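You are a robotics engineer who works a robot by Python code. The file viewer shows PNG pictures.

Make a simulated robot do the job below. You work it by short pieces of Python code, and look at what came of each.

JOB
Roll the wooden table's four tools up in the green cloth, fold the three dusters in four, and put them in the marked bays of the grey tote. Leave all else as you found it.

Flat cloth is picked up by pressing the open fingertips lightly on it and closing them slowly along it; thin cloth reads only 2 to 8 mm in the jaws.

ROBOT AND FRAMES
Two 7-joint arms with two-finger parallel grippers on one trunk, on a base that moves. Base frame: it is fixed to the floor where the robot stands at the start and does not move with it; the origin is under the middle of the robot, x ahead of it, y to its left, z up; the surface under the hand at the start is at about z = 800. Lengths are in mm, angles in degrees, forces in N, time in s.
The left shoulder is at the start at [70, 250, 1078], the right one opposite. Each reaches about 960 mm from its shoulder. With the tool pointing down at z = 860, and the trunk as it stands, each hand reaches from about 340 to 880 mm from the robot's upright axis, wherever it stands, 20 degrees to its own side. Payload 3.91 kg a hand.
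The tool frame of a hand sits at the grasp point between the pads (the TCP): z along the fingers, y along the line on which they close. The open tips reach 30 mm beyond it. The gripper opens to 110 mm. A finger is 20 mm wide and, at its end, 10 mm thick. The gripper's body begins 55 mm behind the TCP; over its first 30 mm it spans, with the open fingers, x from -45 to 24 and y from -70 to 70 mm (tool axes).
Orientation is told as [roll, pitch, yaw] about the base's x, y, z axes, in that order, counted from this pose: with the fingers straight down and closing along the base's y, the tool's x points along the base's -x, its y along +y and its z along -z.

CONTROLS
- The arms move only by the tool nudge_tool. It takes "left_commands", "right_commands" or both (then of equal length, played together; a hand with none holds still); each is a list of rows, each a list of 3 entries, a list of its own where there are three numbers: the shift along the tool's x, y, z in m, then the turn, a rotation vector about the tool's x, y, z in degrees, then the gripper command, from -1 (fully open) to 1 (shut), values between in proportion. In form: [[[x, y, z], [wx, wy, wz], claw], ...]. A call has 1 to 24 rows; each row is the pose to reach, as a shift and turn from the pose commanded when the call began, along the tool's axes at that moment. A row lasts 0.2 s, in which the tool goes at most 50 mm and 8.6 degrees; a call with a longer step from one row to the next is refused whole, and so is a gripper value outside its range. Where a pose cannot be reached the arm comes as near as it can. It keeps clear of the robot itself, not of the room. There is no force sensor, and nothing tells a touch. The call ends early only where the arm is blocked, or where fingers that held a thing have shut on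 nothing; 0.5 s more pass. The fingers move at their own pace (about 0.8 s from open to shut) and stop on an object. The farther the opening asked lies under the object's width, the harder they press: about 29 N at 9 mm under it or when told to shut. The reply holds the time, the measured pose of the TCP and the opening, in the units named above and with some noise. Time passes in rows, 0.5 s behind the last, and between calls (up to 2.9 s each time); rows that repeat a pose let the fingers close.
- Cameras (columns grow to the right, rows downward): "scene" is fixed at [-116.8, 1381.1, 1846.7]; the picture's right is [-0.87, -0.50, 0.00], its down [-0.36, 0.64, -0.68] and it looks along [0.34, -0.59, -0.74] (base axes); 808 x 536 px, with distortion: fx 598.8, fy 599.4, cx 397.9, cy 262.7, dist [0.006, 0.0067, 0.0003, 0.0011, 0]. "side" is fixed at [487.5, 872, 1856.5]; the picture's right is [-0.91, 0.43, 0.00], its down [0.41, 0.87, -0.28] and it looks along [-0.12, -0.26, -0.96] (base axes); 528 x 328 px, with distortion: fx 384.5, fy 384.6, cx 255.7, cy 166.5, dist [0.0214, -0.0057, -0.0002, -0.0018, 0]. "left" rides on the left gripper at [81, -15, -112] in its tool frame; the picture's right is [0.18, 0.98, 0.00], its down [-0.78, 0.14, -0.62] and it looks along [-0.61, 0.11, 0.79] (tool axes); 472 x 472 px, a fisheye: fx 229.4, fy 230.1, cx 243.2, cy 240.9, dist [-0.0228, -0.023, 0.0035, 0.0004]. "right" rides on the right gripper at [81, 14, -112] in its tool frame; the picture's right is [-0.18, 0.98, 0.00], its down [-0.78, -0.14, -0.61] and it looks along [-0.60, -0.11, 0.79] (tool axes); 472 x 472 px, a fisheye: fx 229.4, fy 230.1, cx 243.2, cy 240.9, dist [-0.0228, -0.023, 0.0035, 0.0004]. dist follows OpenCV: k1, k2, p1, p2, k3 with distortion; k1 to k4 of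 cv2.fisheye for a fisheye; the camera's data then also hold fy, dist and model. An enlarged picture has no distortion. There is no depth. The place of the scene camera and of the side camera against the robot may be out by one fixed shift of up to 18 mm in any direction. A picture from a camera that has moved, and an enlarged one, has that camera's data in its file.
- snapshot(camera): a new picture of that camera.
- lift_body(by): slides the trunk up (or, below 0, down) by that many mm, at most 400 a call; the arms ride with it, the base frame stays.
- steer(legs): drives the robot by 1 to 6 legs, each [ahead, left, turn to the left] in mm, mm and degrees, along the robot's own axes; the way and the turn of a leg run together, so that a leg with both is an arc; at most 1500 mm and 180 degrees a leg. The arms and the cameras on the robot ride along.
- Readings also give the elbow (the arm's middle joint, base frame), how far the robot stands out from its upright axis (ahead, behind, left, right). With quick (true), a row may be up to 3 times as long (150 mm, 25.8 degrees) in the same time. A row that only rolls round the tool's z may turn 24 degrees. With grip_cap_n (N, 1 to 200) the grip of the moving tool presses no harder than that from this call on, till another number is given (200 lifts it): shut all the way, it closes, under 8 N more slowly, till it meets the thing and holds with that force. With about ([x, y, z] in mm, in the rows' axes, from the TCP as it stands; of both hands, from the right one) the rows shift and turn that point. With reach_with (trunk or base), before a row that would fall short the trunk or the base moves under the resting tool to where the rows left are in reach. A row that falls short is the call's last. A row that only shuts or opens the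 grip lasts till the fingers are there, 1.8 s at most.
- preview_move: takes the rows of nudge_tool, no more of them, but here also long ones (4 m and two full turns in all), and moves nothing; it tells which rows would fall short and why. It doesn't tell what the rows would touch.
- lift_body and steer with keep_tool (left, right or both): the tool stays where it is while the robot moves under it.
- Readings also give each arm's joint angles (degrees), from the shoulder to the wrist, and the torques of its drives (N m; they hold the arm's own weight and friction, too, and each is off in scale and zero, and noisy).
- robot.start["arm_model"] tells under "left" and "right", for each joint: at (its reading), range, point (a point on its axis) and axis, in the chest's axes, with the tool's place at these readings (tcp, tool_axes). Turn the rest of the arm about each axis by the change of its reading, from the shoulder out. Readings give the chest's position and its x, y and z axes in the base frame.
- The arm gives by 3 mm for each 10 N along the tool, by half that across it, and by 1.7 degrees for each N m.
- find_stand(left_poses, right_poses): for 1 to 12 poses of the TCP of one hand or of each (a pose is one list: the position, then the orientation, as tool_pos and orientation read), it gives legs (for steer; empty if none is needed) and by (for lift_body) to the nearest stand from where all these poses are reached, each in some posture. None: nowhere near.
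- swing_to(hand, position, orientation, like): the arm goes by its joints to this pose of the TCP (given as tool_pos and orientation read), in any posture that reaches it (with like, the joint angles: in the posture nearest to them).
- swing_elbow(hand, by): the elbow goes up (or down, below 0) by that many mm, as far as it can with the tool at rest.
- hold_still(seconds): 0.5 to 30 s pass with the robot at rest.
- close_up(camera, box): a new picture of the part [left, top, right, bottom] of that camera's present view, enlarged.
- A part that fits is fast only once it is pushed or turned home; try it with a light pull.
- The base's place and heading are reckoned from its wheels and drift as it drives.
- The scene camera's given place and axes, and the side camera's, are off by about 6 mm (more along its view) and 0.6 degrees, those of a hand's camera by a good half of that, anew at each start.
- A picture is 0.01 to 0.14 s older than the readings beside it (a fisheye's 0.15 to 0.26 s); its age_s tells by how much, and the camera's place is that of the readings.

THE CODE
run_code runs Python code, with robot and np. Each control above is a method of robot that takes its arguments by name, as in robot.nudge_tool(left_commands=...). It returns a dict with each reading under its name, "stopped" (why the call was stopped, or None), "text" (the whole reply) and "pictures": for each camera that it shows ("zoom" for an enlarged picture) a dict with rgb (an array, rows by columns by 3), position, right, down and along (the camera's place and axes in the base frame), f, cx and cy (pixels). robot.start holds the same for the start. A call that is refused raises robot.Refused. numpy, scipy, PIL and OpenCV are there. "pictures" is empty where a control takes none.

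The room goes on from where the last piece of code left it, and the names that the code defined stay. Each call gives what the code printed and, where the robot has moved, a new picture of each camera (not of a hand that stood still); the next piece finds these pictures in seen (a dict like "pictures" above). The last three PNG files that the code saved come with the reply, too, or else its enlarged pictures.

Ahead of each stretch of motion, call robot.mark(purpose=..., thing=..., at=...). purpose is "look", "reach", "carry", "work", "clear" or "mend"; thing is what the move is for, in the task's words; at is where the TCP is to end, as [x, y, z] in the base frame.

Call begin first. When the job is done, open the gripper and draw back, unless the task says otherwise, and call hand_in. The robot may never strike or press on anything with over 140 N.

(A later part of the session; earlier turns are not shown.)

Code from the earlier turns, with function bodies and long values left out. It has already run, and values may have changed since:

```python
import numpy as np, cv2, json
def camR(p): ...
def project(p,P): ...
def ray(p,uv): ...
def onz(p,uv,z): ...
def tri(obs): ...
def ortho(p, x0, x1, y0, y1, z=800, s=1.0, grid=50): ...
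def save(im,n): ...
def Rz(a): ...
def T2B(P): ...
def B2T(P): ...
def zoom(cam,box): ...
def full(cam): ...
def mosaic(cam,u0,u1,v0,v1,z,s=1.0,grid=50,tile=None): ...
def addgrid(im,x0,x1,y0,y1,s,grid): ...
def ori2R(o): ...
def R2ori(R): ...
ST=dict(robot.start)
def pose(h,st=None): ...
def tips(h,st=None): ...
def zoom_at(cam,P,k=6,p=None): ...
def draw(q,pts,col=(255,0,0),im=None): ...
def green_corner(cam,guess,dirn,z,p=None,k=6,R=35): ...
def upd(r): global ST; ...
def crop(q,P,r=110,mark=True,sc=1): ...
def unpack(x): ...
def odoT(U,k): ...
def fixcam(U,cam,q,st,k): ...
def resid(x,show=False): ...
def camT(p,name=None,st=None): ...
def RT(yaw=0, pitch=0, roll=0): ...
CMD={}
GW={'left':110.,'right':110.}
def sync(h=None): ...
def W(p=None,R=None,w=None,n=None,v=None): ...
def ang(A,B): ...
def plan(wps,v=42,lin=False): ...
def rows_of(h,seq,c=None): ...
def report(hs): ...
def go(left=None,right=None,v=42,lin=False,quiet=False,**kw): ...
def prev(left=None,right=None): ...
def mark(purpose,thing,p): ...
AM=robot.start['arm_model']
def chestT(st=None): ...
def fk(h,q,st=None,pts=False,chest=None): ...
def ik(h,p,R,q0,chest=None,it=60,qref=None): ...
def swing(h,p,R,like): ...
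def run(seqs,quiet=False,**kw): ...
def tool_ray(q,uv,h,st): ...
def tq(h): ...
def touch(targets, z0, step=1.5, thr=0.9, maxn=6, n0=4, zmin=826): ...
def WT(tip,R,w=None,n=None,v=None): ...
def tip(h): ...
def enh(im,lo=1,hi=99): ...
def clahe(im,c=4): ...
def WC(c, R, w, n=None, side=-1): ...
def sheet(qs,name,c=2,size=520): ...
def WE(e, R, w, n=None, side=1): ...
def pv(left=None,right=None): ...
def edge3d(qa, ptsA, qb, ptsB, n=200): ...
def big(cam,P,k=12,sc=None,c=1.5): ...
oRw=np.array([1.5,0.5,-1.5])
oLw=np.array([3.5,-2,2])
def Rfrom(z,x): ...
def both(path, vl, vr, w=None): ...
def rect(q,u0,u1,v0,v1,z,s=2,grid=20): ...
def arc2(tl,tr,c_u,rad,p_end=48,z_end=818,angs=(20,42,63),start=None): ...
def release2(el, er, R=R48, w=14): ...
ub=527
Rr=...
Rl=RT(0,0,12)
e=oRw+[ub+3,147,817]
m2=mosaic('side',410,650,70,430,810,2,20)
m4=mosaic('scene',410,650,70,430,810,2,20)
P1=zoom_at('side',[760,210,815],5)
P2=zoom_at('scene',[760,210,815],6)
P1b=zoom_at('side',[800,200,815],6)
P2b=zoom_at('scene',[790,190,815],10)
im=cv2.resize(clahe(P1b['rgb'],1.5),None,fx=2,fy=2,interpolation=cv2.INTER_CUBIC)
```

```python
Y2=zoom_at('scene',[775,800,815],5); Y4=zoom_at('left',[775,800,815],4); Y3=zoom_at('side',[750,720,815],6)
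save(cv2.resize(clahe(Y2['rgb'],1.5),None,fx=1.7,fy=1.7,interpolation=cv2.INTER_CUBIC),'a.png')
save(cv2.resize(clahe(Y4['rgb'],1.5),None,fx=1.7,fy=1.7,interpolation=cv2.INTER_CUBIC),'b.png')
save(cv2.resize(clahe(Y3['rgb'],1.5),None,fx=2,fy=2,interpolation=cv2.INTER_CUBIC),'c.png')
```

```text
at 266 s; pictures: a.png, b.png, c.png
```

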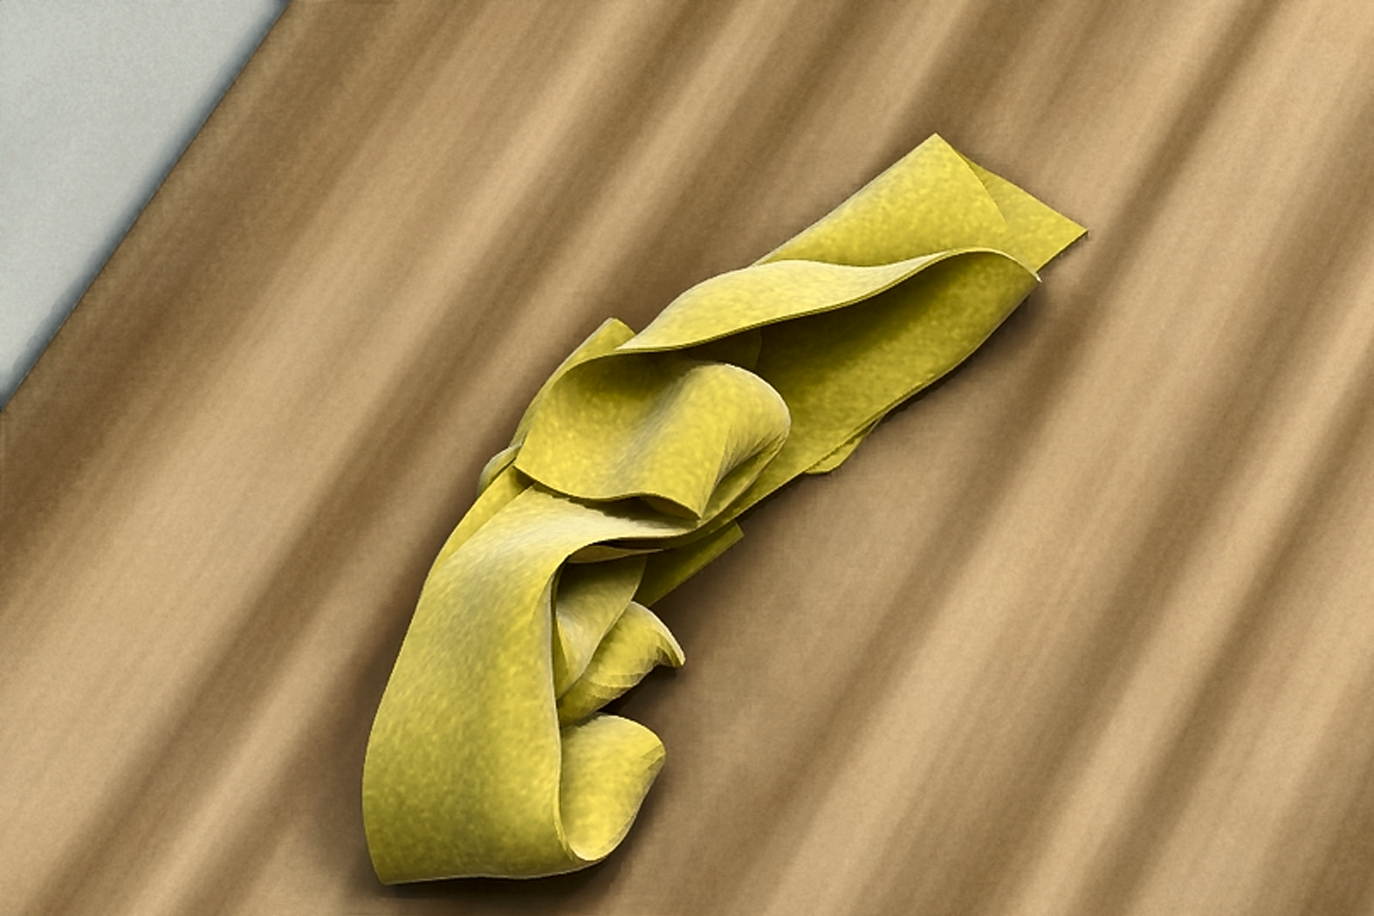

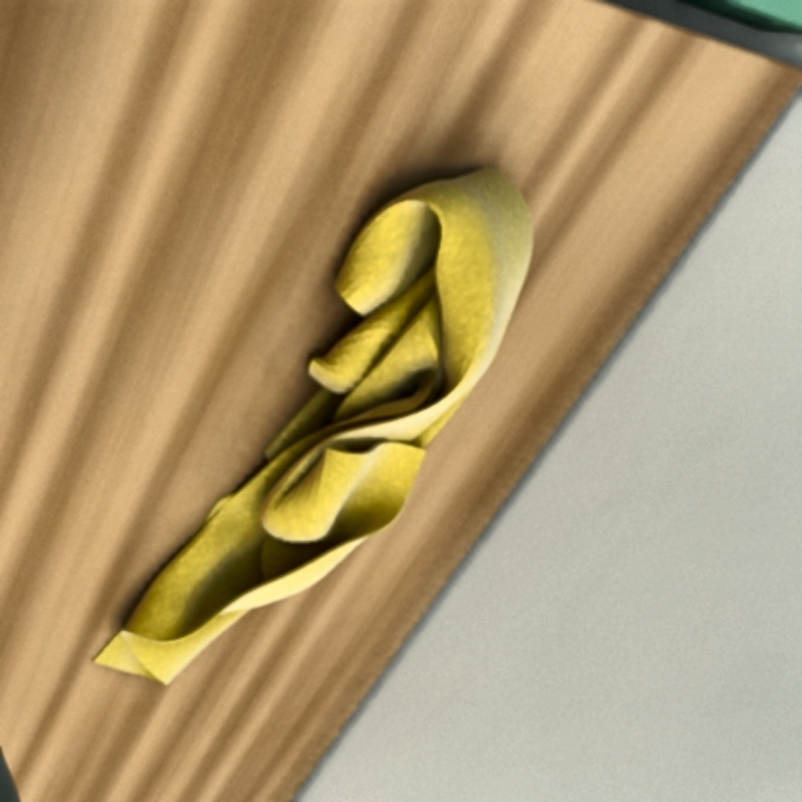

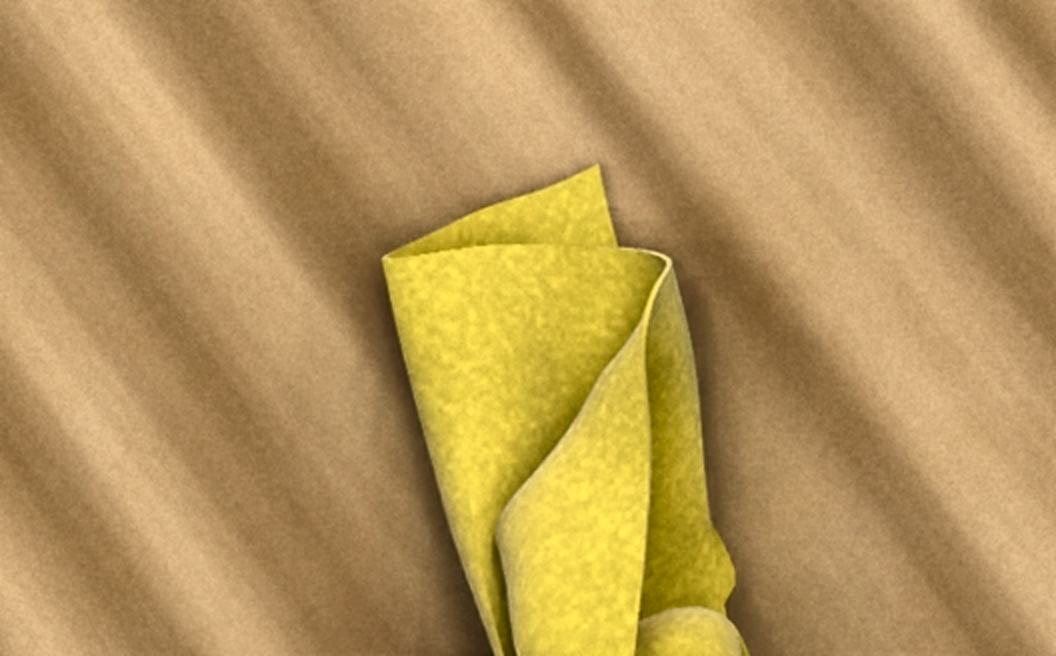

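```python
k=1.7
print('Yb',tri([(Y2,(517/k,467/k)),(Y4,(425/k,452/k))]))
print('Ya',tri([(Y2,(1087/k,232/k)),(Y4,(94/k,660/k)),(Y3,(598/2,165/2))]))
print('fold',tri([(Y2,(700/k,518/k)),(Y4,(328/k,449/k))]))
eA=np.array([(517,467),(524,435),(545,395),(580,362),(620,350),(690,345),(760,325),(860,300),(950,255),(1000,252),(1035,278)])/k
eB=np.array([(425,452),(418,485),(400,518),(370,538),(345,545),(300,575),(235,602),(190,630),(160,641),(125,630)])/k
print(edge3d(Y2,eA,Y4,eB).round(0))
eA=np.array([(517,467),(550,488),(595,499),(640,495),(675,502),(700,518)])/k
eB=np.array([(425,452),(405,443),(385,442),(365,452),(345,450),(328,449)])/k
print(edge3d(Y2,eA,Y4,eB).round(0))
Y5=zoom_at('scene',[790,790,835],12); Y6=zoom_at('left',[790,790,835],8)
sheet([Y5,Y6],'a.png',c=1.5)
```

```text
Yb (array([797.84, 827.88, 844.8 ]), [0.44232564112566125, 0.44232564112573547])
Ya (array([718.15, 702.56, 805.4 ]), [1.0467840782357367, 1.9596776138530303, 1.293624398792079])
fold (array([754.16, 824.38, 836.01]), [0.34560963917901627, 0.3456096391788033])
[[798. 828. 845.]
 [799. 821. 847.]
 [798. 811. 850.]
 [793. 802. 853.]
 [786. 796. 853.]
 [771. 790. 852.]
 [757. 781. 854.]
 [742. 762. 845.]
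 [735. 734. 830.]
 [722. 733. 833.]
 [707. 741. 839.]]
[[799. 827. 842.]
 [809. 811. 807.]
 [795. 813. 810.]
 [769. 825. 840.]
 [752. 832. 853.]
 [754. 824. 836.]]
a.png offsets [  0 808]
at 266 s; pictures: a.png
```

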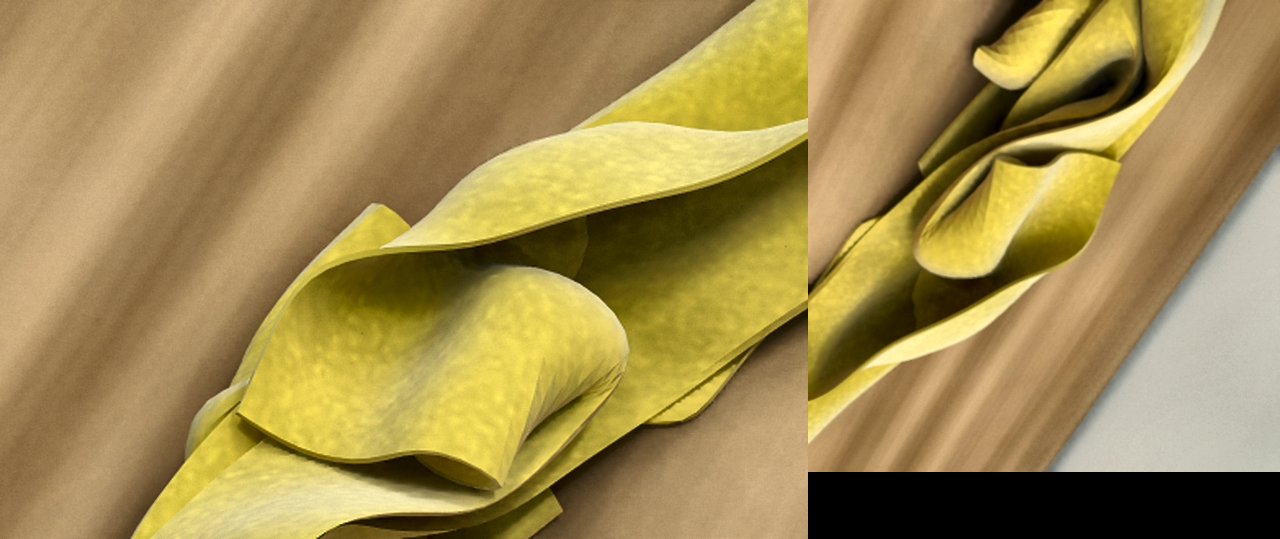

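```python
P3=zoom_at('side',[725,165,825],10); P4=zoom_at('scene',[725,165,825],12)
sheet([P3,P4],'a.png',c=1.5)
for pt in (10,14,18,22):
    R=RT(-90,pt); q,e,a,el=ik('right',np.array([732,162,820.])-30*R[:,2],R,ST['right_joints'] if 'right_joints' in ST else None) if 'right_joints' in ST else (None,)*4
    print(pt,q,e,a,el)
print([k for k in ST])
```

```text
a.png offsets [  0 528]
10 None None None None
14 None None None None
18 None None None None
22 None None None None
['stopped', 'text', 'time', 'left_tool_pos', 'left_orientation', 'left_grip_width', 'left_joint angles', 'left_joint torques', 'left_elbow', 'right_tool_pos', 'right_orientation', 'right_grip_width', 'right_joint angles', 'right_joint torques', 'right_elbow', 'trunk travel left (down, up)', 'robot x, y, heading', 'stands out', 'chest position', 'chest axes', 'pictures', 'arm_model', "left joints allow a turn about the tool's z of", "right joints allow a turn about the tool's z of", 'stopped in row 5 (right hand)']
at 266 s; pictures: a.png
```

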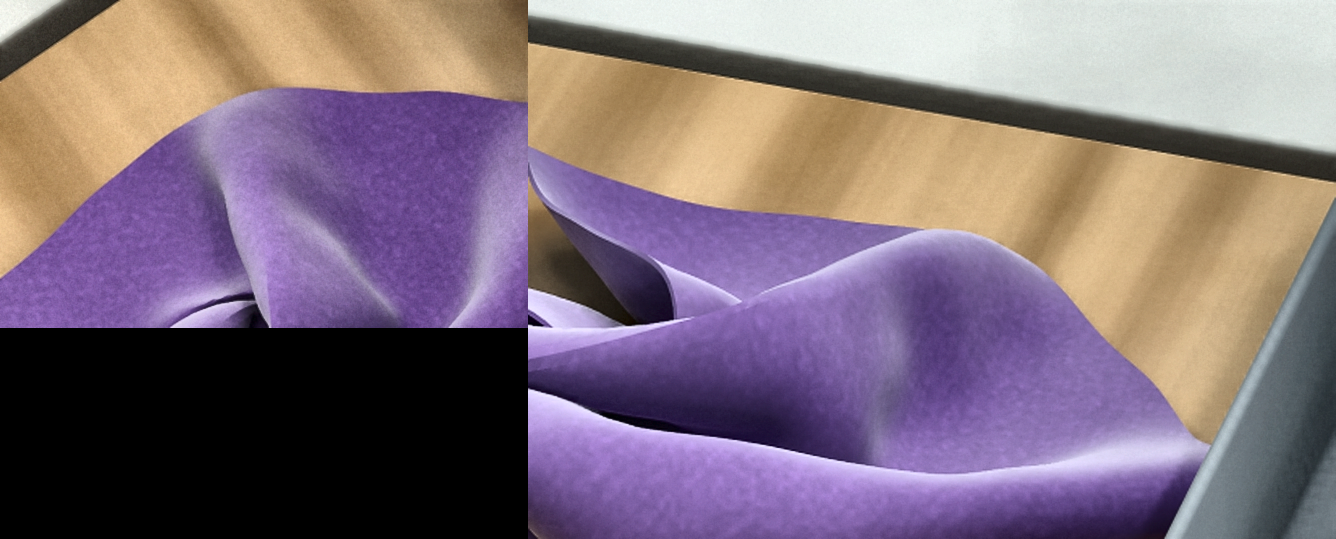

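```python
eA=np.array([(2,275),(50,232),(100,192),(150,150),(200,118),(240,96),(275,88),(330,91),(390,92),(440,91),(500,99)])
eB=np.array([(530,148),(580,170),(640,193),(700,207),(780,214),(860,222),(925,229),(960,231),(1000,244),(1050,278),(1100,333),(1150,378),(1180,425),(1205,445)])-[528,0]
print(edge3d(P3,eA,P4,eB).round(0))
eA=np.array([(200,140),(222,185),(230,225),(250,275),(265,310)])
eB=np.array([(925,229),(880,245),(820,273),(740,303),(650,335),(530,372)])-[528,0]
print(edge3d(P3,eA,P4,eB).round(0))
Q=lambda h: np.array(ST[h+'_joint angles'],float)
for yw,pt in ((-90,10),(-90,14),(-90,18),(-90,22),(-100,15)):
    R=RT(yw,pt); q,e,a,el=ik('right',np.array([732,162,820.])-30*R[:,2],R,Q('right'))
    print(yw,pt,q.round(0),round(e,1),round(a,1),el.round(0))
print(AM['right']['range'],AM['left']['range'])
```

```text
[[804. 136. 808.]
 [787. 132. 805.]
 [769. 130. 806.]
 [750. 128. 806.]
 [733. 131. 811.]
 [721. 130. 807.]
 [711. 133. 803.]
 [699. 145. 805.]
 [686. 155. 804.]
 [674. 161. 799.]
 [662. 176. 801.]]
[[737. 142. 818.]
 [738. 164. 830.]
 [743. 178. 834.]
 [746. 199. 843.]
 [748. 214. 851.]]
-90 10 [ 89.  37. -92.  46. -91.  77. -79.] 0.0 0.0 [ 327.  115. 1056.]
-90 14 [ 88.  40. -92.  52. -93.  73. -76.] 0.0 0.0 [ 314.   97. 1054.]
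-90 18 [ 87.  42. -91.  57. -95.  69. -73.] 0.0 0.0 [ 303.   82. 1051.]
-90 22 [ 87.  45. -90.  62. -98.  66. -71.] 0.0 0.0 [ 292.   69. 1047.]
-100 15 [ 88.  40. -92.  54. -93.  72. -66.] 0.0 0.0 [ 311.   93. 1053.]
[[-66.0, 170.0], [-23.0, 147.0], [-147.0, 147.0], [2.0, 144.0], [-164.0, 164.0], [-115.0, 115.0], [-172.0, 172.0]] [[-66.0, 170.0], [-23.0, 147.0], [-147.0, 147.0], [2.0, 144.0], [-164.0, 164.0], [-115.0, 115.0], [-172.0, 172.0]]
at 266 s; pictures: none, as the robot has not moved
```

```python
P5=zoom_at('side',[810,158,820],14); P6=zoom_at('scene',[810,158,820],20)
sheet([P5,P6],'a.png',c=1.5)
for pt,ro in ((12,0),(15,0),(18,0),(21,0),(24,0),(20,6),(20,-6),(24,10)):
    R=RT(-37,pt,ro); q,e,a,el=ik('right',np.array([820,150,808.])-30*R[:,2],R,Q('right'))
    print(pt,ro,q.round(0),round(e,1),round(a,1),el.round(0))
print(ST['chest position'],ST['trunk travel left (down, up)'])
```

```text
a.png offsets [  0 528]
12 0 [  87.   23.  -95.   19.  -83.   74. -147.] 42.8 1.0 [ 368.  200. 1044.]
15 0 [  87.   23.  -94.   19.  -85.   71. -147.] 31.8 0.7 [ 368.  198. 1042.]
18 0 [  86.   23.  -91.   19.  -87.   68. -147.] 20.7 0.5 [ 367.  197. 1039.]
21 0 [  86.   10.  -85.    2.  -87.   66. -163.] 77.3 9.9 [ 388.  284. 1040.]
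24 0 [  85.   25.  -87.   22.  -91.   62. -146.] 0.0 0.0 [ 363.  187. 1034.]
20 6 [  85.   25.  -88.   19.  -83.   67. -149.] 19.1 0.5 [ 363.  187. 1035.]
20 -6 [  86.   13.  -88.    2.  -93.   65. -156.] 12.2 1.5 [ 386.  268. 1038.]
24 10 [  84.   26.  -82.   18.  -83.   64. -151.] 7.0 0.1 [ 361.  183. 1029.]
[-216.6, 548.9, 1065.5] [-502.0, 438.0]
at 266 s; pictures: a.png
```

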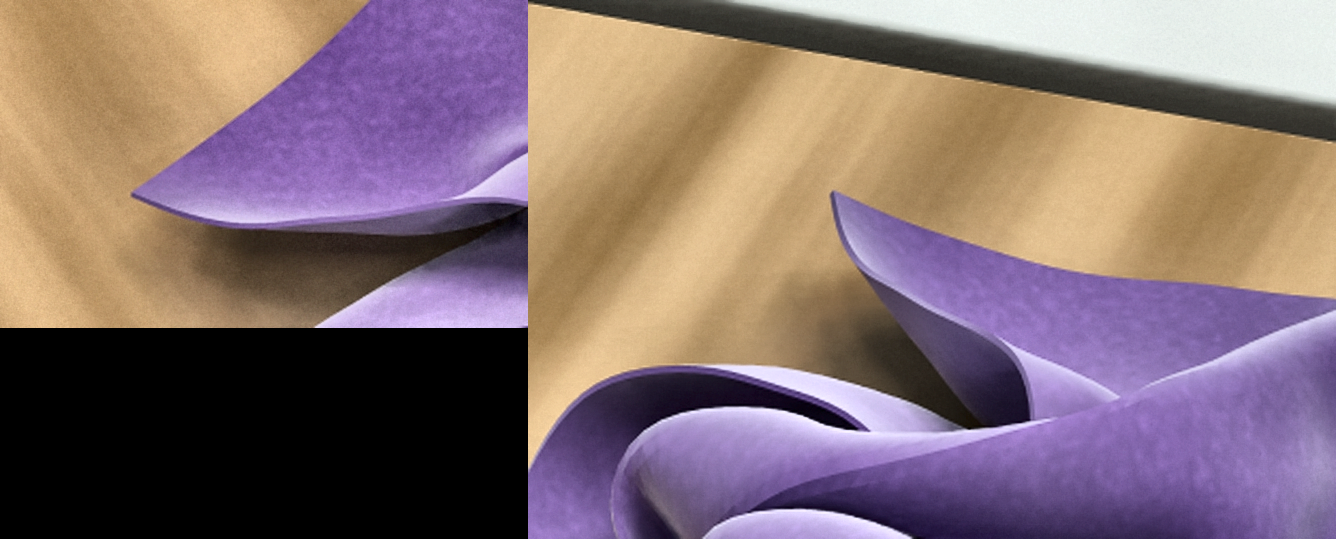

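```python
print(tri([(P5,(132,194)),(P6,(833-528,192))]))
eA=np.array([(132,194),(170,210),(215,223),(260,228),(330,222),(400,210),(460,201),(520,204)])
eB=np.array([(833,192),(836,220),(848,250),(872,279),(910,302),(960,323),(1000,342),(1020,362),(1030,390),(1030,420)])-[528,0]
E2=edge3d(P5,eA,P6,eB); print(E2.round(1))
eA=np.array([(132,194),(180,163),(240,122),(300,76),(365,5)])
eB=np.array([(833,192),(900,220),(980,247),(1060,268),(1130,278),(1230,287),(1330,298)])-[528,0]
E1=edge3d(P5,eA,P6,eB); print(E1.round(1))
print(ST['robot x, y, heading'], B2T(np.array(list(ST['robot x, y, heading'][:2])+[0.])))
```

```text
(array([833.21, 148.19, 826.94]), [0.0992352611371673, 0.09923526113704452])
[[838.4 128.  791.9]
 [828.4 158.1 831.1]
 [821.5 171.7 841.4]
 [816.9 170.8 828.2]
 [804.9 181.  833. ]
 [792.2 190.4 838.5]
 [781.5 198.6 843.2]
 [773.  204.8 839.9]]
[[833.2 147.7 826.3]
 [823.2 145.  820.8]
 [809.9 141.7 815.2]
 [795.6 138.2 810.7]
 [777.6 130.5 805.8]]
[-222.0, 546.7, 14.4] [-83.15 584.17   0.  ]
at 266 s; pictures: none, as the robot has not moved
```

```python
print(ST['stands out'])
B4={'r':full('right'),'l':full('left')}
tr0,tl0=tip('right'),tip('left')
Zb=[zoom_at('side',tr0,8),zoom_at('side',tl0,8),zoom_at('scene',tr0,10),zoom_at('scene',tl0,10)]
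mark('reach','purple duster',[820,155,838])
r=upd(robot.steer(legs=[[58,0,0]])); print(r['stopped'],ST['robot x, y, heading'],B2T(np.array(list(ST['robot x, y, heading'][:2])+[0.])),ST['time'])
sync(); print(GW,tip('right')-tr0,tip('left')-tl0)
Af={'r':full('right'),'l':full('left')}
Za=[zoom_at('side',tip('right'),8),zoom_at('side',tip('left'),8),zoom_at('scene',tip('right'),10),zoom_at('scene',tip('left'),10)]
def shift(qa,qb,box,z,s=2):
    a=cv2.cvtColor(rect(qa,*box,z,s,0),cv2.COLOR_RGB2GRAY).astype(np.float32); b=cv2.cvtColor(rect(qb,*box,z,s,0),cv2.COLOR_RGB2GRAY).astype(np.float32)
    M=np.eye(2,3,dtype=np.float32)
    cc,M=cv2.findTransformECC(a,b,M,cv2.MOTION_TRANSLATION,(3,100,1e-5),None,5)
    return round(cc,3),(-M[1,2]/s).round(1),(-M[0,2]/s).round(1)   # apparent du,dv of the scene
print('right cam, red duster',shift(B4['r'],Af['r'],(440,540,170,300),812))
print('left cam, yellow end',shift(B4['l'],Af['l'],(690,780,660,730),806))
save(np.hstack([rect(B4['r'],410,650,70,430,812),rect(Af['r'],410,650,70,430,812)]),'a.png')
save(np.hstack([rect(B4['l'],650,960,650,1000,804),rect(Af['l'],650,960,650,1000,804)]),'b.png')
```

```text
[660.0, 290.0, 650.0, 670.0]
None [-166.3, 556.9, 14.4] [-26.63 580.59   0.  ] 267.1
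{'left': np.float64(32.0), 'right': np.float64(22.0)} [58.82 -0.27 -2.3 ] [58.8  -1.14 -0.64]
right cam, red duster (0.968, np.float32(3.5), np.float32(-2.7))
Traceback (most recent call last):
  File "code116", line 16, in <module>
    print('left cam, yellow end',shift(B4['l'],Af['l'],(690,780,660,730),806))
                                 ~~~~~^^^^^^^^^^^^^^^^^^^^^^^^^^^^^^^^^^^^^^^
  File "code116", line 13, in shift
    cc,M=cv2.findTransformECC(a,b,M,cv2.MOTION_TRANSLATION,(3,100,1e-5),None,5)
         ~~~~~~~~~~~~~~~~~~~~^^^^^^^^^^^^^^^^^^^^^^^^^^^^^^^^^^^^^^^^^^^^^^^^^^
cv2.error: OpenCV(4.12.0) /io/opencv/modules/video/src/ecc.cpp:589: error: (-7:Iterations do not converge) The algorithm stopped before its convergence. The correlation is going to be minimized. Images may be uncorrelated or non-overlapped in function 'findTransformECC'
at 267 s; pictures: scene, right, left, side, 1252_zoom.png, 1254_zoom.png, 1256_zoom.png
```

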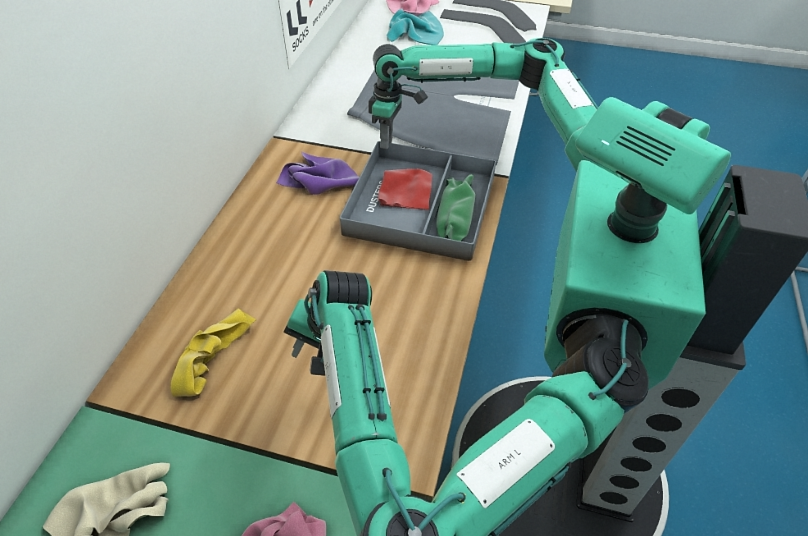

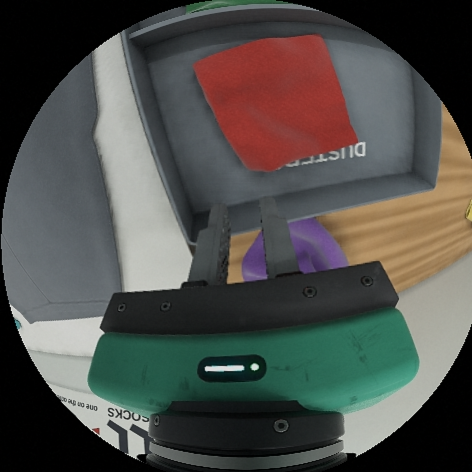

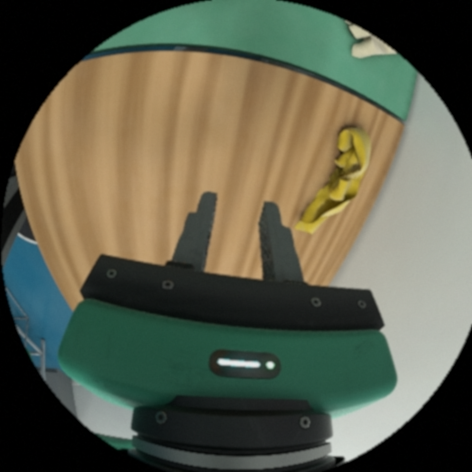

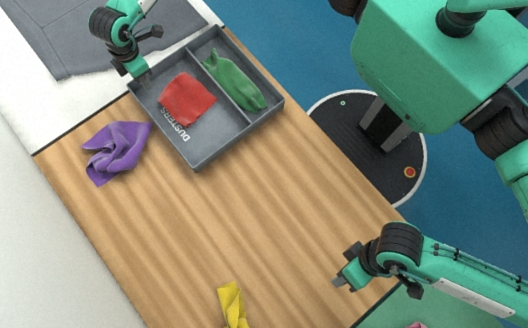

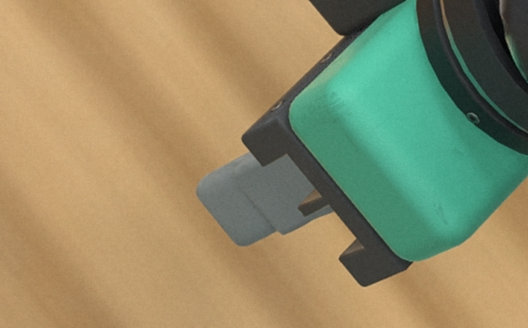

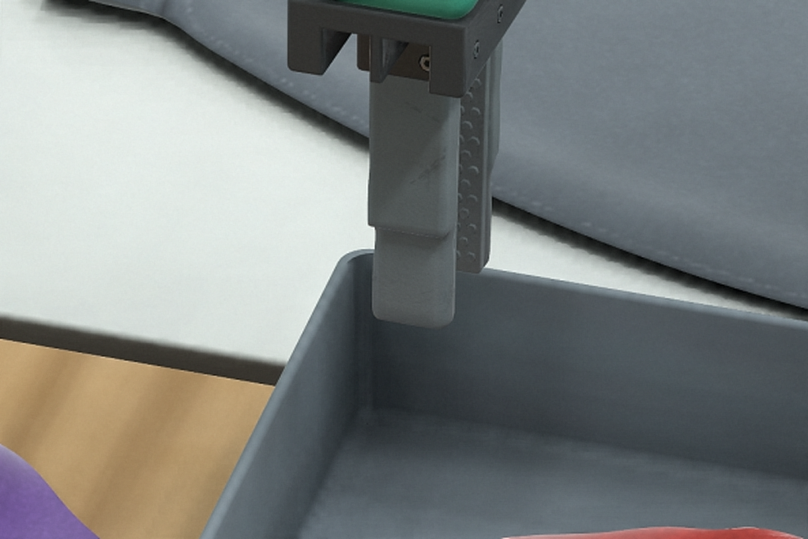

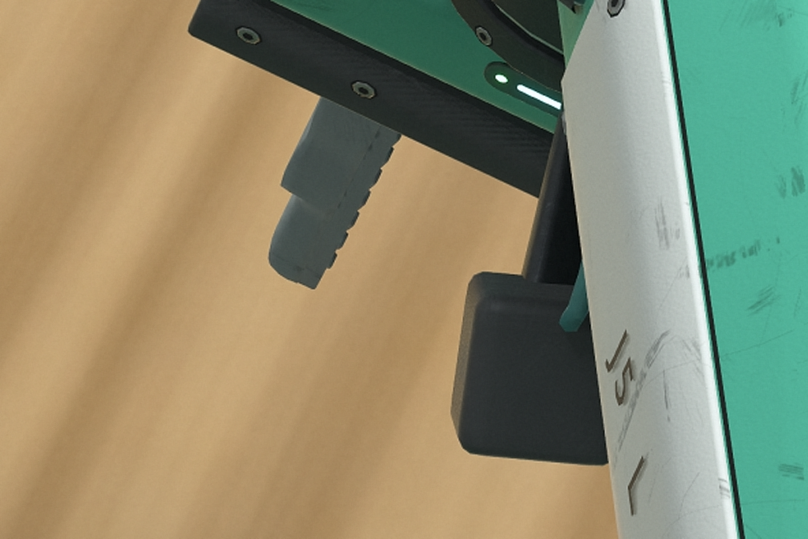

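```python
def row(qs): 
    return np.hstack([cv2.resize(q['rgb'],None,fx=328/q['rgb'].shape[0],fy=328/q['rgb'].shape[0]) for q in qs])
save(np.vstack([row([Zb[0],Zb[2]]),row([Za[0],Za[2]]),row([Zb[1],Zb[3]]),row([Za[1],Za[3]])]),'a.png')
def match(qa,qb,P,r=45):
    uv=project(qa,P).astype(int); H,W_=qa['rgb'].shape[:2]
    x0,y0=max(uv[0]-r,0),max(uv[1]-r,0)
    ga=cv2.cvtColor(qa['rgb'],cv2.COLOR_RGB2HSV); gb=cv2.cvtColor(qb['rgb'],cv2.COLOR_RGB2HSV)
    T=ga[y0:uv[1]+r,x0:uv[0]+r,1:]; res=cv2.matchTemplate(np.ascontiguousarray(gb[...,1:]),np.ascontiguousarray(T),cv2.TM_CCOEFF_NORMED); _,m,_,loc=cv2.minMaxLoc(res)
    return uv.astype(float),np.array(loc,float)+(uv-[x0,y0]),m
for name,i,j,P in(('right',0,2,tr0-oRw+[0,0,15]),('left',1,3,tl0-oLw+[8,0,25])):
    a1,b1,m1=match(Zb[i],Za[i],P); a2,b2,m2=match(Zb[j],Za[j],P,90)
    Xa=tri([(Zb[i],a1),(Zb[j],a2)]); Xb=tri([(Za[i],b1),(Za[j],b2)])
    print(name,round(m1,2),round(m2,2),Xb[0]-Xa[0],Xb[1], 'same z:',onz(Za[i],b1,P[2])-onz(Zb[i],a1,P[2]),onz(Za[j],b2,P[2])-onz(Zb[j],a2,P[2]))
```

```text
right 0.77 0.55 [ 38.22 -57.59 -62.32] [25.234990398880633, 25.234990398880868] same z: [64.18  0.57  0.  ] [-0.02 -0.14  0.  ]
left 0.83 0.92 [61.33 -1.12 -4.96] [1.1248432968449233, 1.1248432968450355] same z: [63.16 -1.07  0.  ] [58.52  1.08 -0.  ]
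at 267 s; pictures: a.png
```

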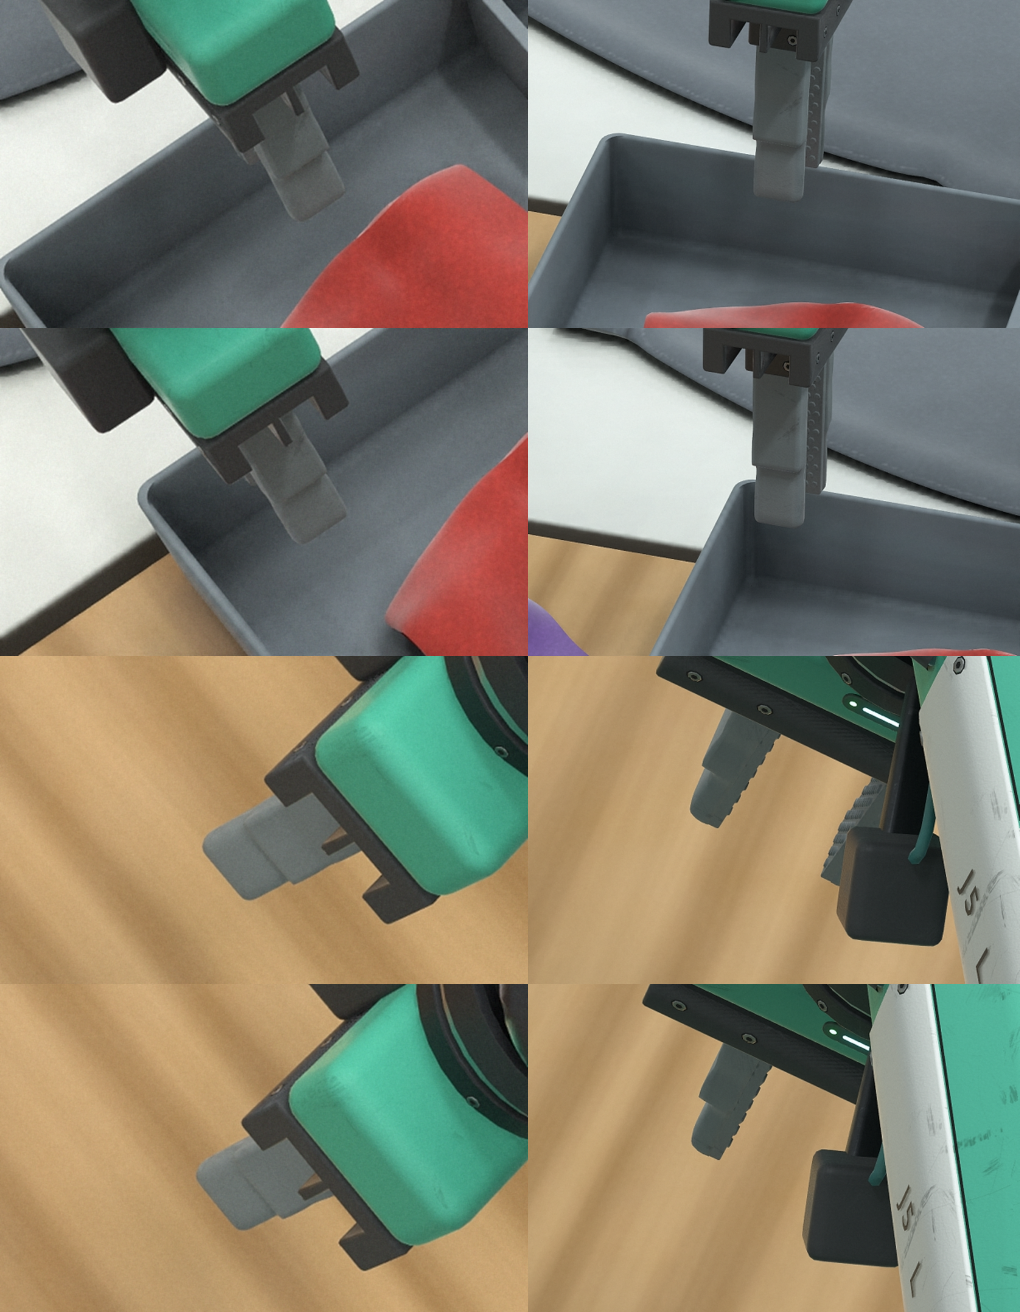

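```python
for pt,ro in ((6,0),(8,0),(10,0),(12,0),(10,-5),(8,-8)):
    R=RT(-65,pt,ro); q,e,a,el=ik('right',np.array([821,154,810.])-30*R[:,2],R,Q('right'))
    print(pt,ro,q.round(0),round(e,1),round(a,1),el.round(0))
Rp=RT(-65,10,-4); C1=np.array([833.2,148.2,827])
g=C1+11*Rp[:,0]-10*Rp[:,1]; g=g+Rp[:,2]*(810-g[2])/Rp[2,2]; print(g,Rp.round(2))
Rr=[WT(oRw+[700,148,900],RT(-32,6,2),30,4),WT(oRw+g-42*Rp[:,2],Rp,34,5)]
print(pv(right=Rr+[WT(oRw+g,Rp,34,2)]))
```

```text
6 0 [  87.   20.  -89.   12.  -90.   81. -122.] 0.0 0.0 [ 434.  221. 1046.]
8 0 [  87.   25.  -90.   23.  -89.   79. -117.] 0.0 0.0 [ 422.  186. 1047.]
10 0 [  87.   28.  -91.   29.  -90.   77. -114.] 0.0 0.0 [ 413.  165. 1047.]
12 0 [  87.   31.  -91.   34.  -91.   75. -111.] 0.0 0.0 [ 405.  150. 1046.]
10 -5 [  88.   28.  -93.   32.  -94.   77. -110.] 0.0 0.0 [ 413.  165. 1049.]
8 -8 [  88.   26.  -94.   29.  -95.   79. -111.] 0.0 0.0 [ 421.  183. 1050.]
[822.21 152.77 810.  ] [[-0.42  0.89  0.17]
 [ 0.9   0.43 -0.07]
 [-0.14  0.13 -0.98]]
every row is in reach
True
at 267 s; pictures: scene, side
```

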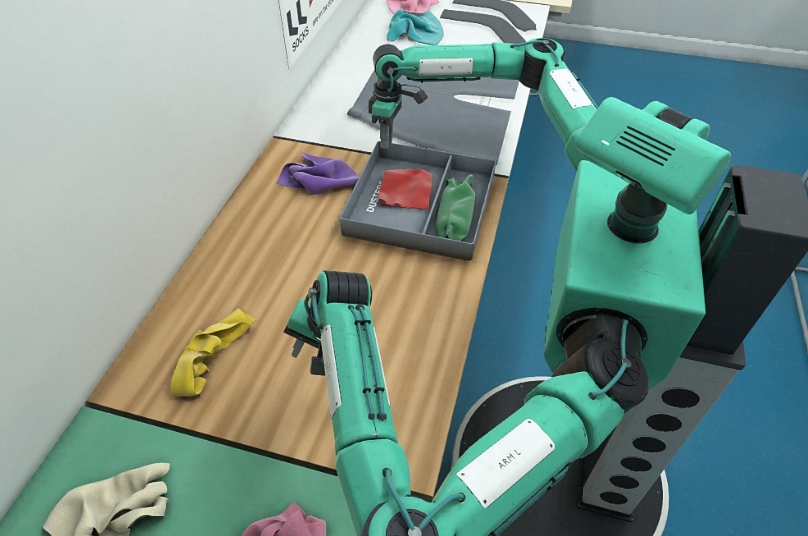

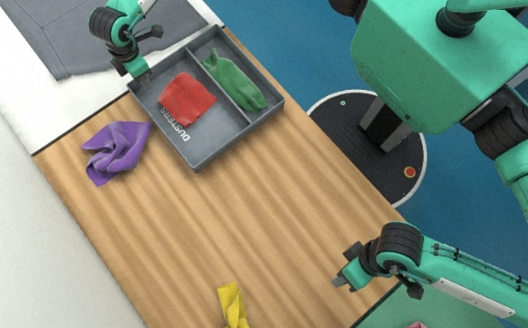

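```python
Rp=RT(-65,8.5,-5)
g=C1+11*Rp[:,0]-10*Rp[:,1]; g=g+Rp[:,2]*(810-g[2])/Rp[2,2]
Rr=[WT(oRw+[705,148,898],RT(-32,5,2),30,4),WT(oRw+g-30*Rp[:,2],Rp,34,5)]
mark('reach','purple duster',g-30*Rp[:,2])
go(right=Rr)
P7=zoom_at('right',C1+[-10,5,0],3); P8=zoom_at('side',C1,10); P9=zoom_at('scene',C1,14)
sheet([P7,P8],'a.png',c=1.5); sheet([P9],'b.png',c=1.5)
print(project(P7,C1))
```

```text
t 269.4 rows 9
  right: at [812.9 158.1 869.3] err [-1.5 -0.   1.7] ang 0.3 w 33.0 q [92.9, 28.8, -101.7, 33.5, -86.0, 78.0, -109.8] tq [29.94, -1.25, 4.85, -1.48, -0.18, -0.2, 0.02]
a.png offsets [  0 472]
b.png offsets [0]
[258.24 277.86]
at 269 s; pictures: scene, right, side, a.png, b.png
```

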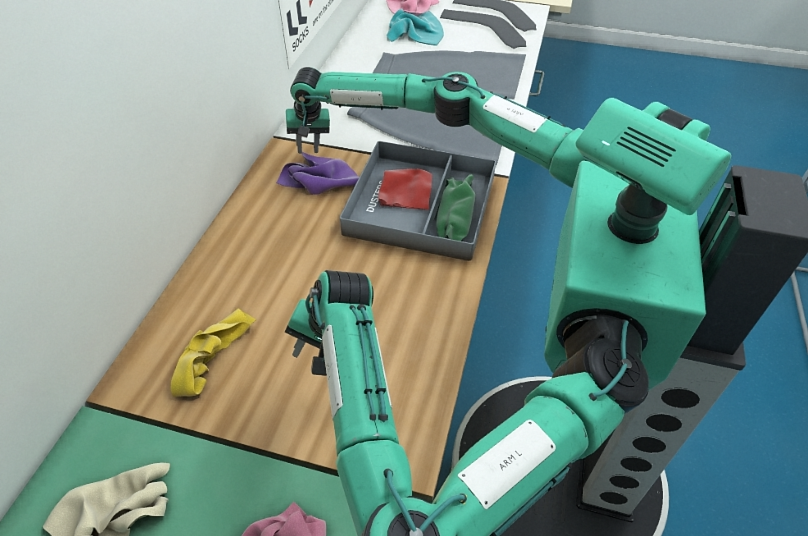

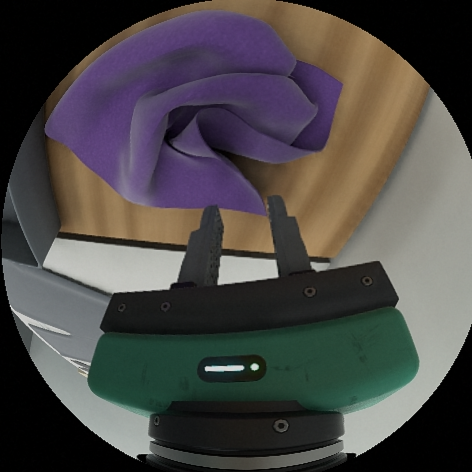

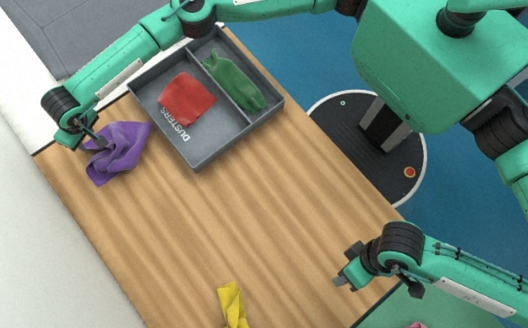

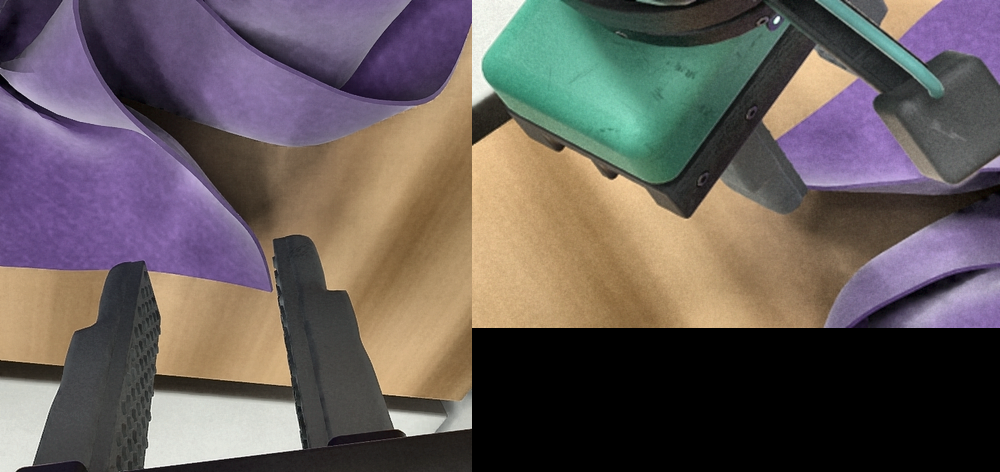

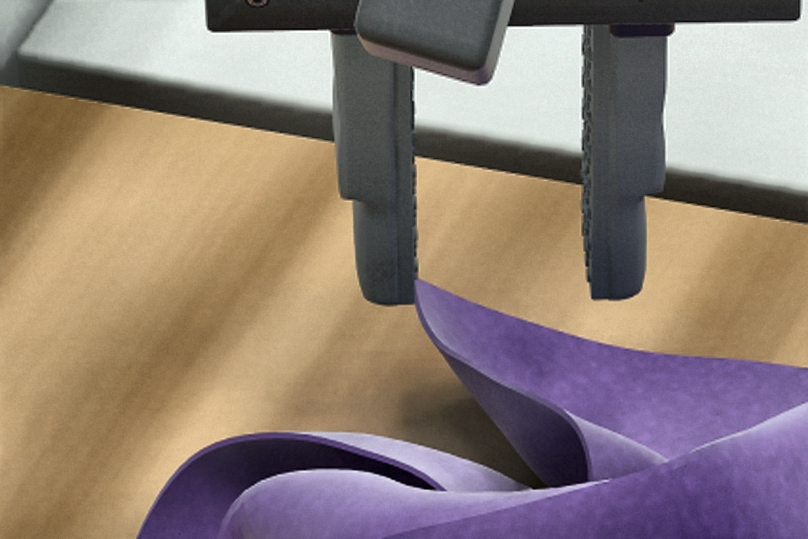

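```python
Cn=onz(P7,(271,291),827); print(Cn,Cn-C1, tri([(P7,(271,291)),(P9,(418,280))]))
g2=g+4.5*Rp[:,1]-2*Rp[:,0]; g2=g2+Rp[:,2]*(808.5-g2[2])/Rp[2,2]
mark('reach','purple duster',g2-30*Rp[:,2])
go(right=[WT(oRw+g2-20*Rp[:,2],Rp,34,1),WT(oRw+g2,Rp,34,2)],lin=True)
P7=zoom_at('right',tip('right'),3); P9=zoom_at('scene',C1,14)
sheet([P7,P9],'a.png',c=1.5)
```

```text
[838.85 143.99 827.  ] [ 5.65 -4.21  0.  ] (array([841.6 , 135.33, 815.71]), [2.459263958987246, 2.4592639589875493])
t 271.0 rows 3
  right: at [824.  155.7 838.3] err [-0.   0.1  1.7] ang 0.3 w 33.0 q [89.6, 24.7, -100.9, 24.7, -85.3, 76.1, -114.4] tq [30.17, -0.19, 3.76, -1.49, -0.2, 0.0, 0.16]
a.png offsets [  0 472]
at 271 s; pictures: scene, right, side, a.png
```

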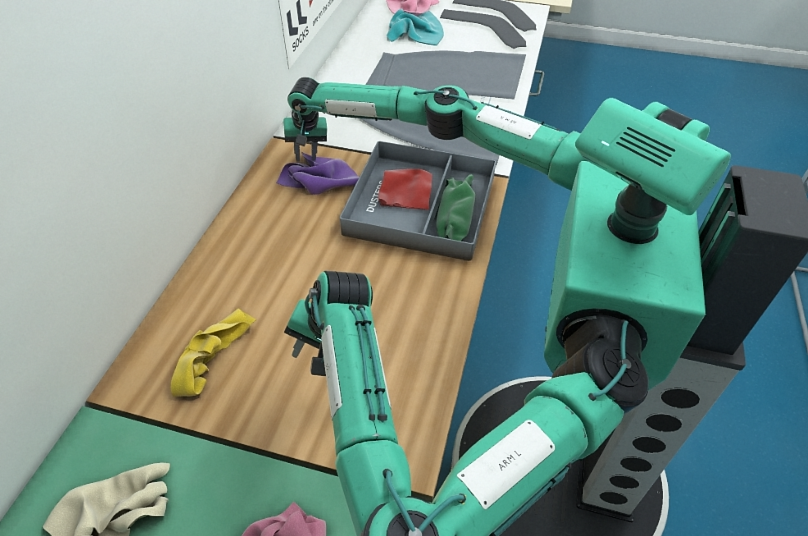

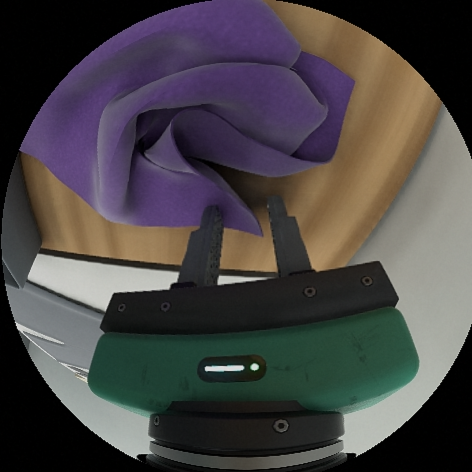

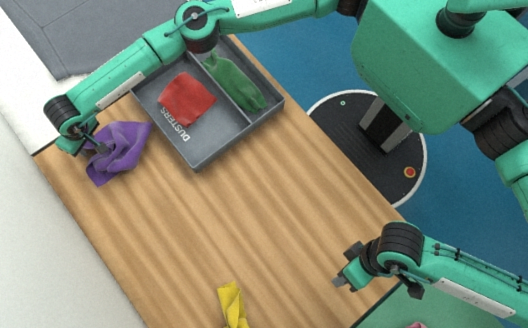

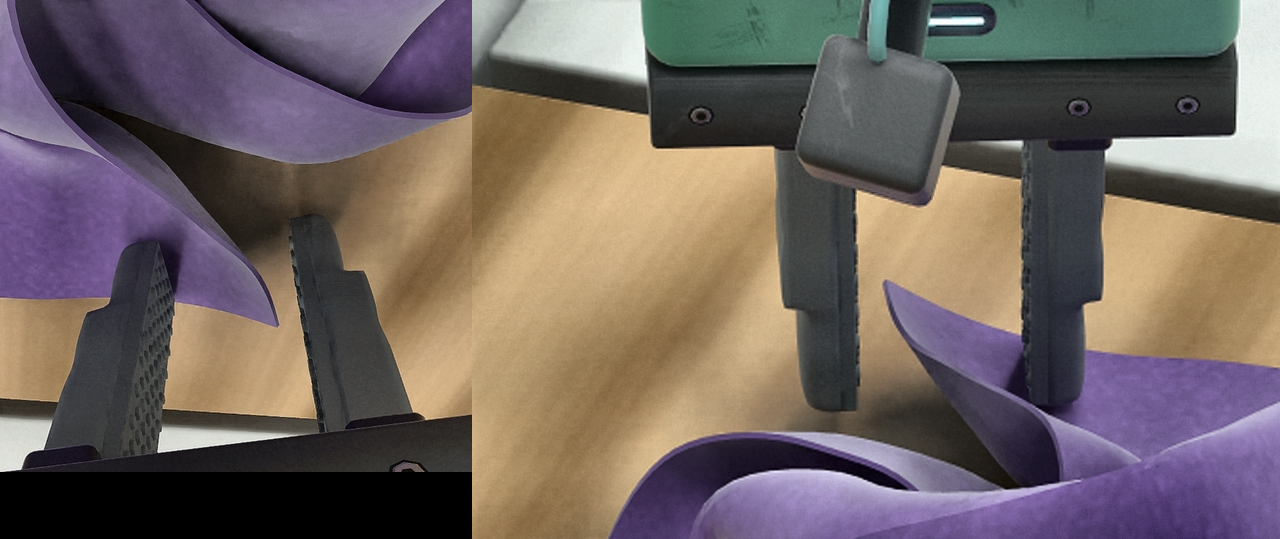

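```python
go(right=[W(None,None,6,4),W(None,None,0,1)],lin=True)
P7=zoom_at('right',tip('right'),3); P9=zoom_at('scene',C1,14)
sheet([P7,P9],'a.png',c=1.5)
```

```text
t 273.2 rows 5
  right: at [823.8 155.4 838.8] err [-0.3 -0.1  2.2] ang 0.4 w 1.9 q [89.6, 24.9, -100.9, 25.0, -85.3, 76.0, -114.2] tq [29.41, -0.86, 3.51, -1.91, -0.07, -0.1, 0.09]
a.png offsets [  0 472]
at 273 s; pictures: scene, right, side, a.png
```

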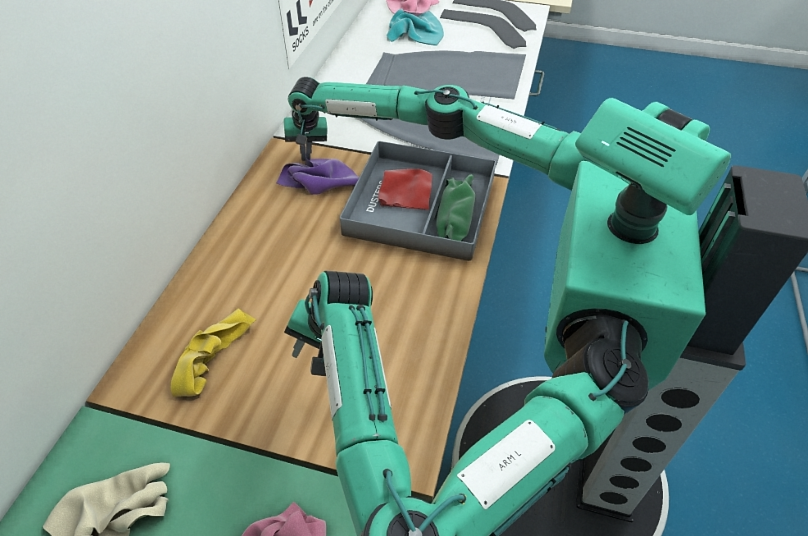

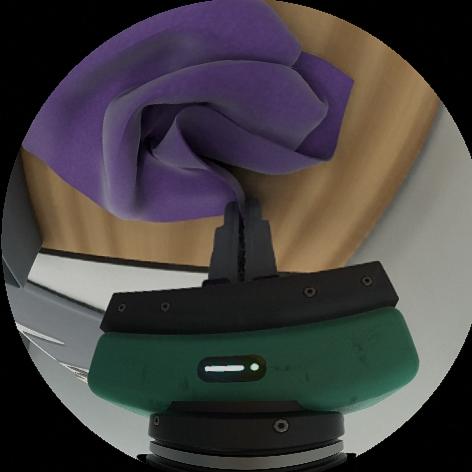

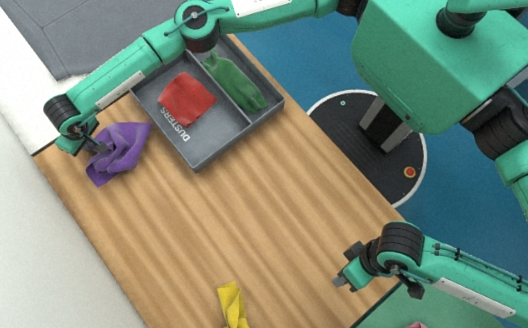

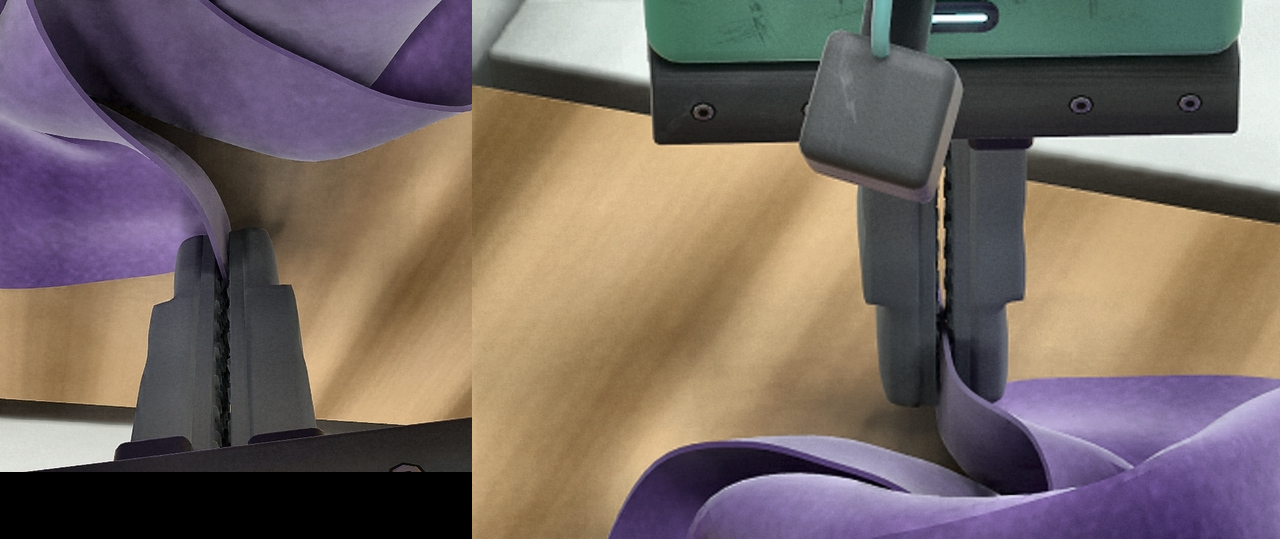

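```python
CMD['right']=(CMD['right'][0]+[-0.3,0,1.8],CMD['right'][1])
Rr=[WT(oRw+[812,160,860],RT(-65,11,-4),0,2),WT(oRw+[775,215,1010],RT(-68,20,0),0,4),WT(oRw+[735,335,1160],RT(-70,26,0),0,5),WT(oRw+[675,475,1215],RT(-73,20,0),0,4),WT(oRw+[623,568,1220],RT(-75,14,0),0,5)]
print(pv(right=Rr))
mark('work','purple duster',[616,568,1249])
go(right=Rr)
t=np.array([623,568,1020.])
H1=zoom_at('scene',t,2.6); H2=zoom_at('side',t,2.5); H3=zoom_at('right',t,2)
sheet([H1,H2],'a.png',c=1.5); sheet([H3],'b.png',c=1.5)
```

```text
every row is in reach
True
t 278.3 rows 20
  right: at [ 616.4  570.3 1245.9] err [-0.9  1.8 -1.7] ang 0.3 w 1.9 q [125.6, 11.0, -90.5, 64.2, -72.6, 102.1, -49.5] tq [23.72, 1.72, 6.61, -4.26, -0.29, -0.19, 0.13]
a.png offsets [  0 808]
b.png offsets [0]
at 280 s; pictures: scene, right, side, a.png, b.png
```

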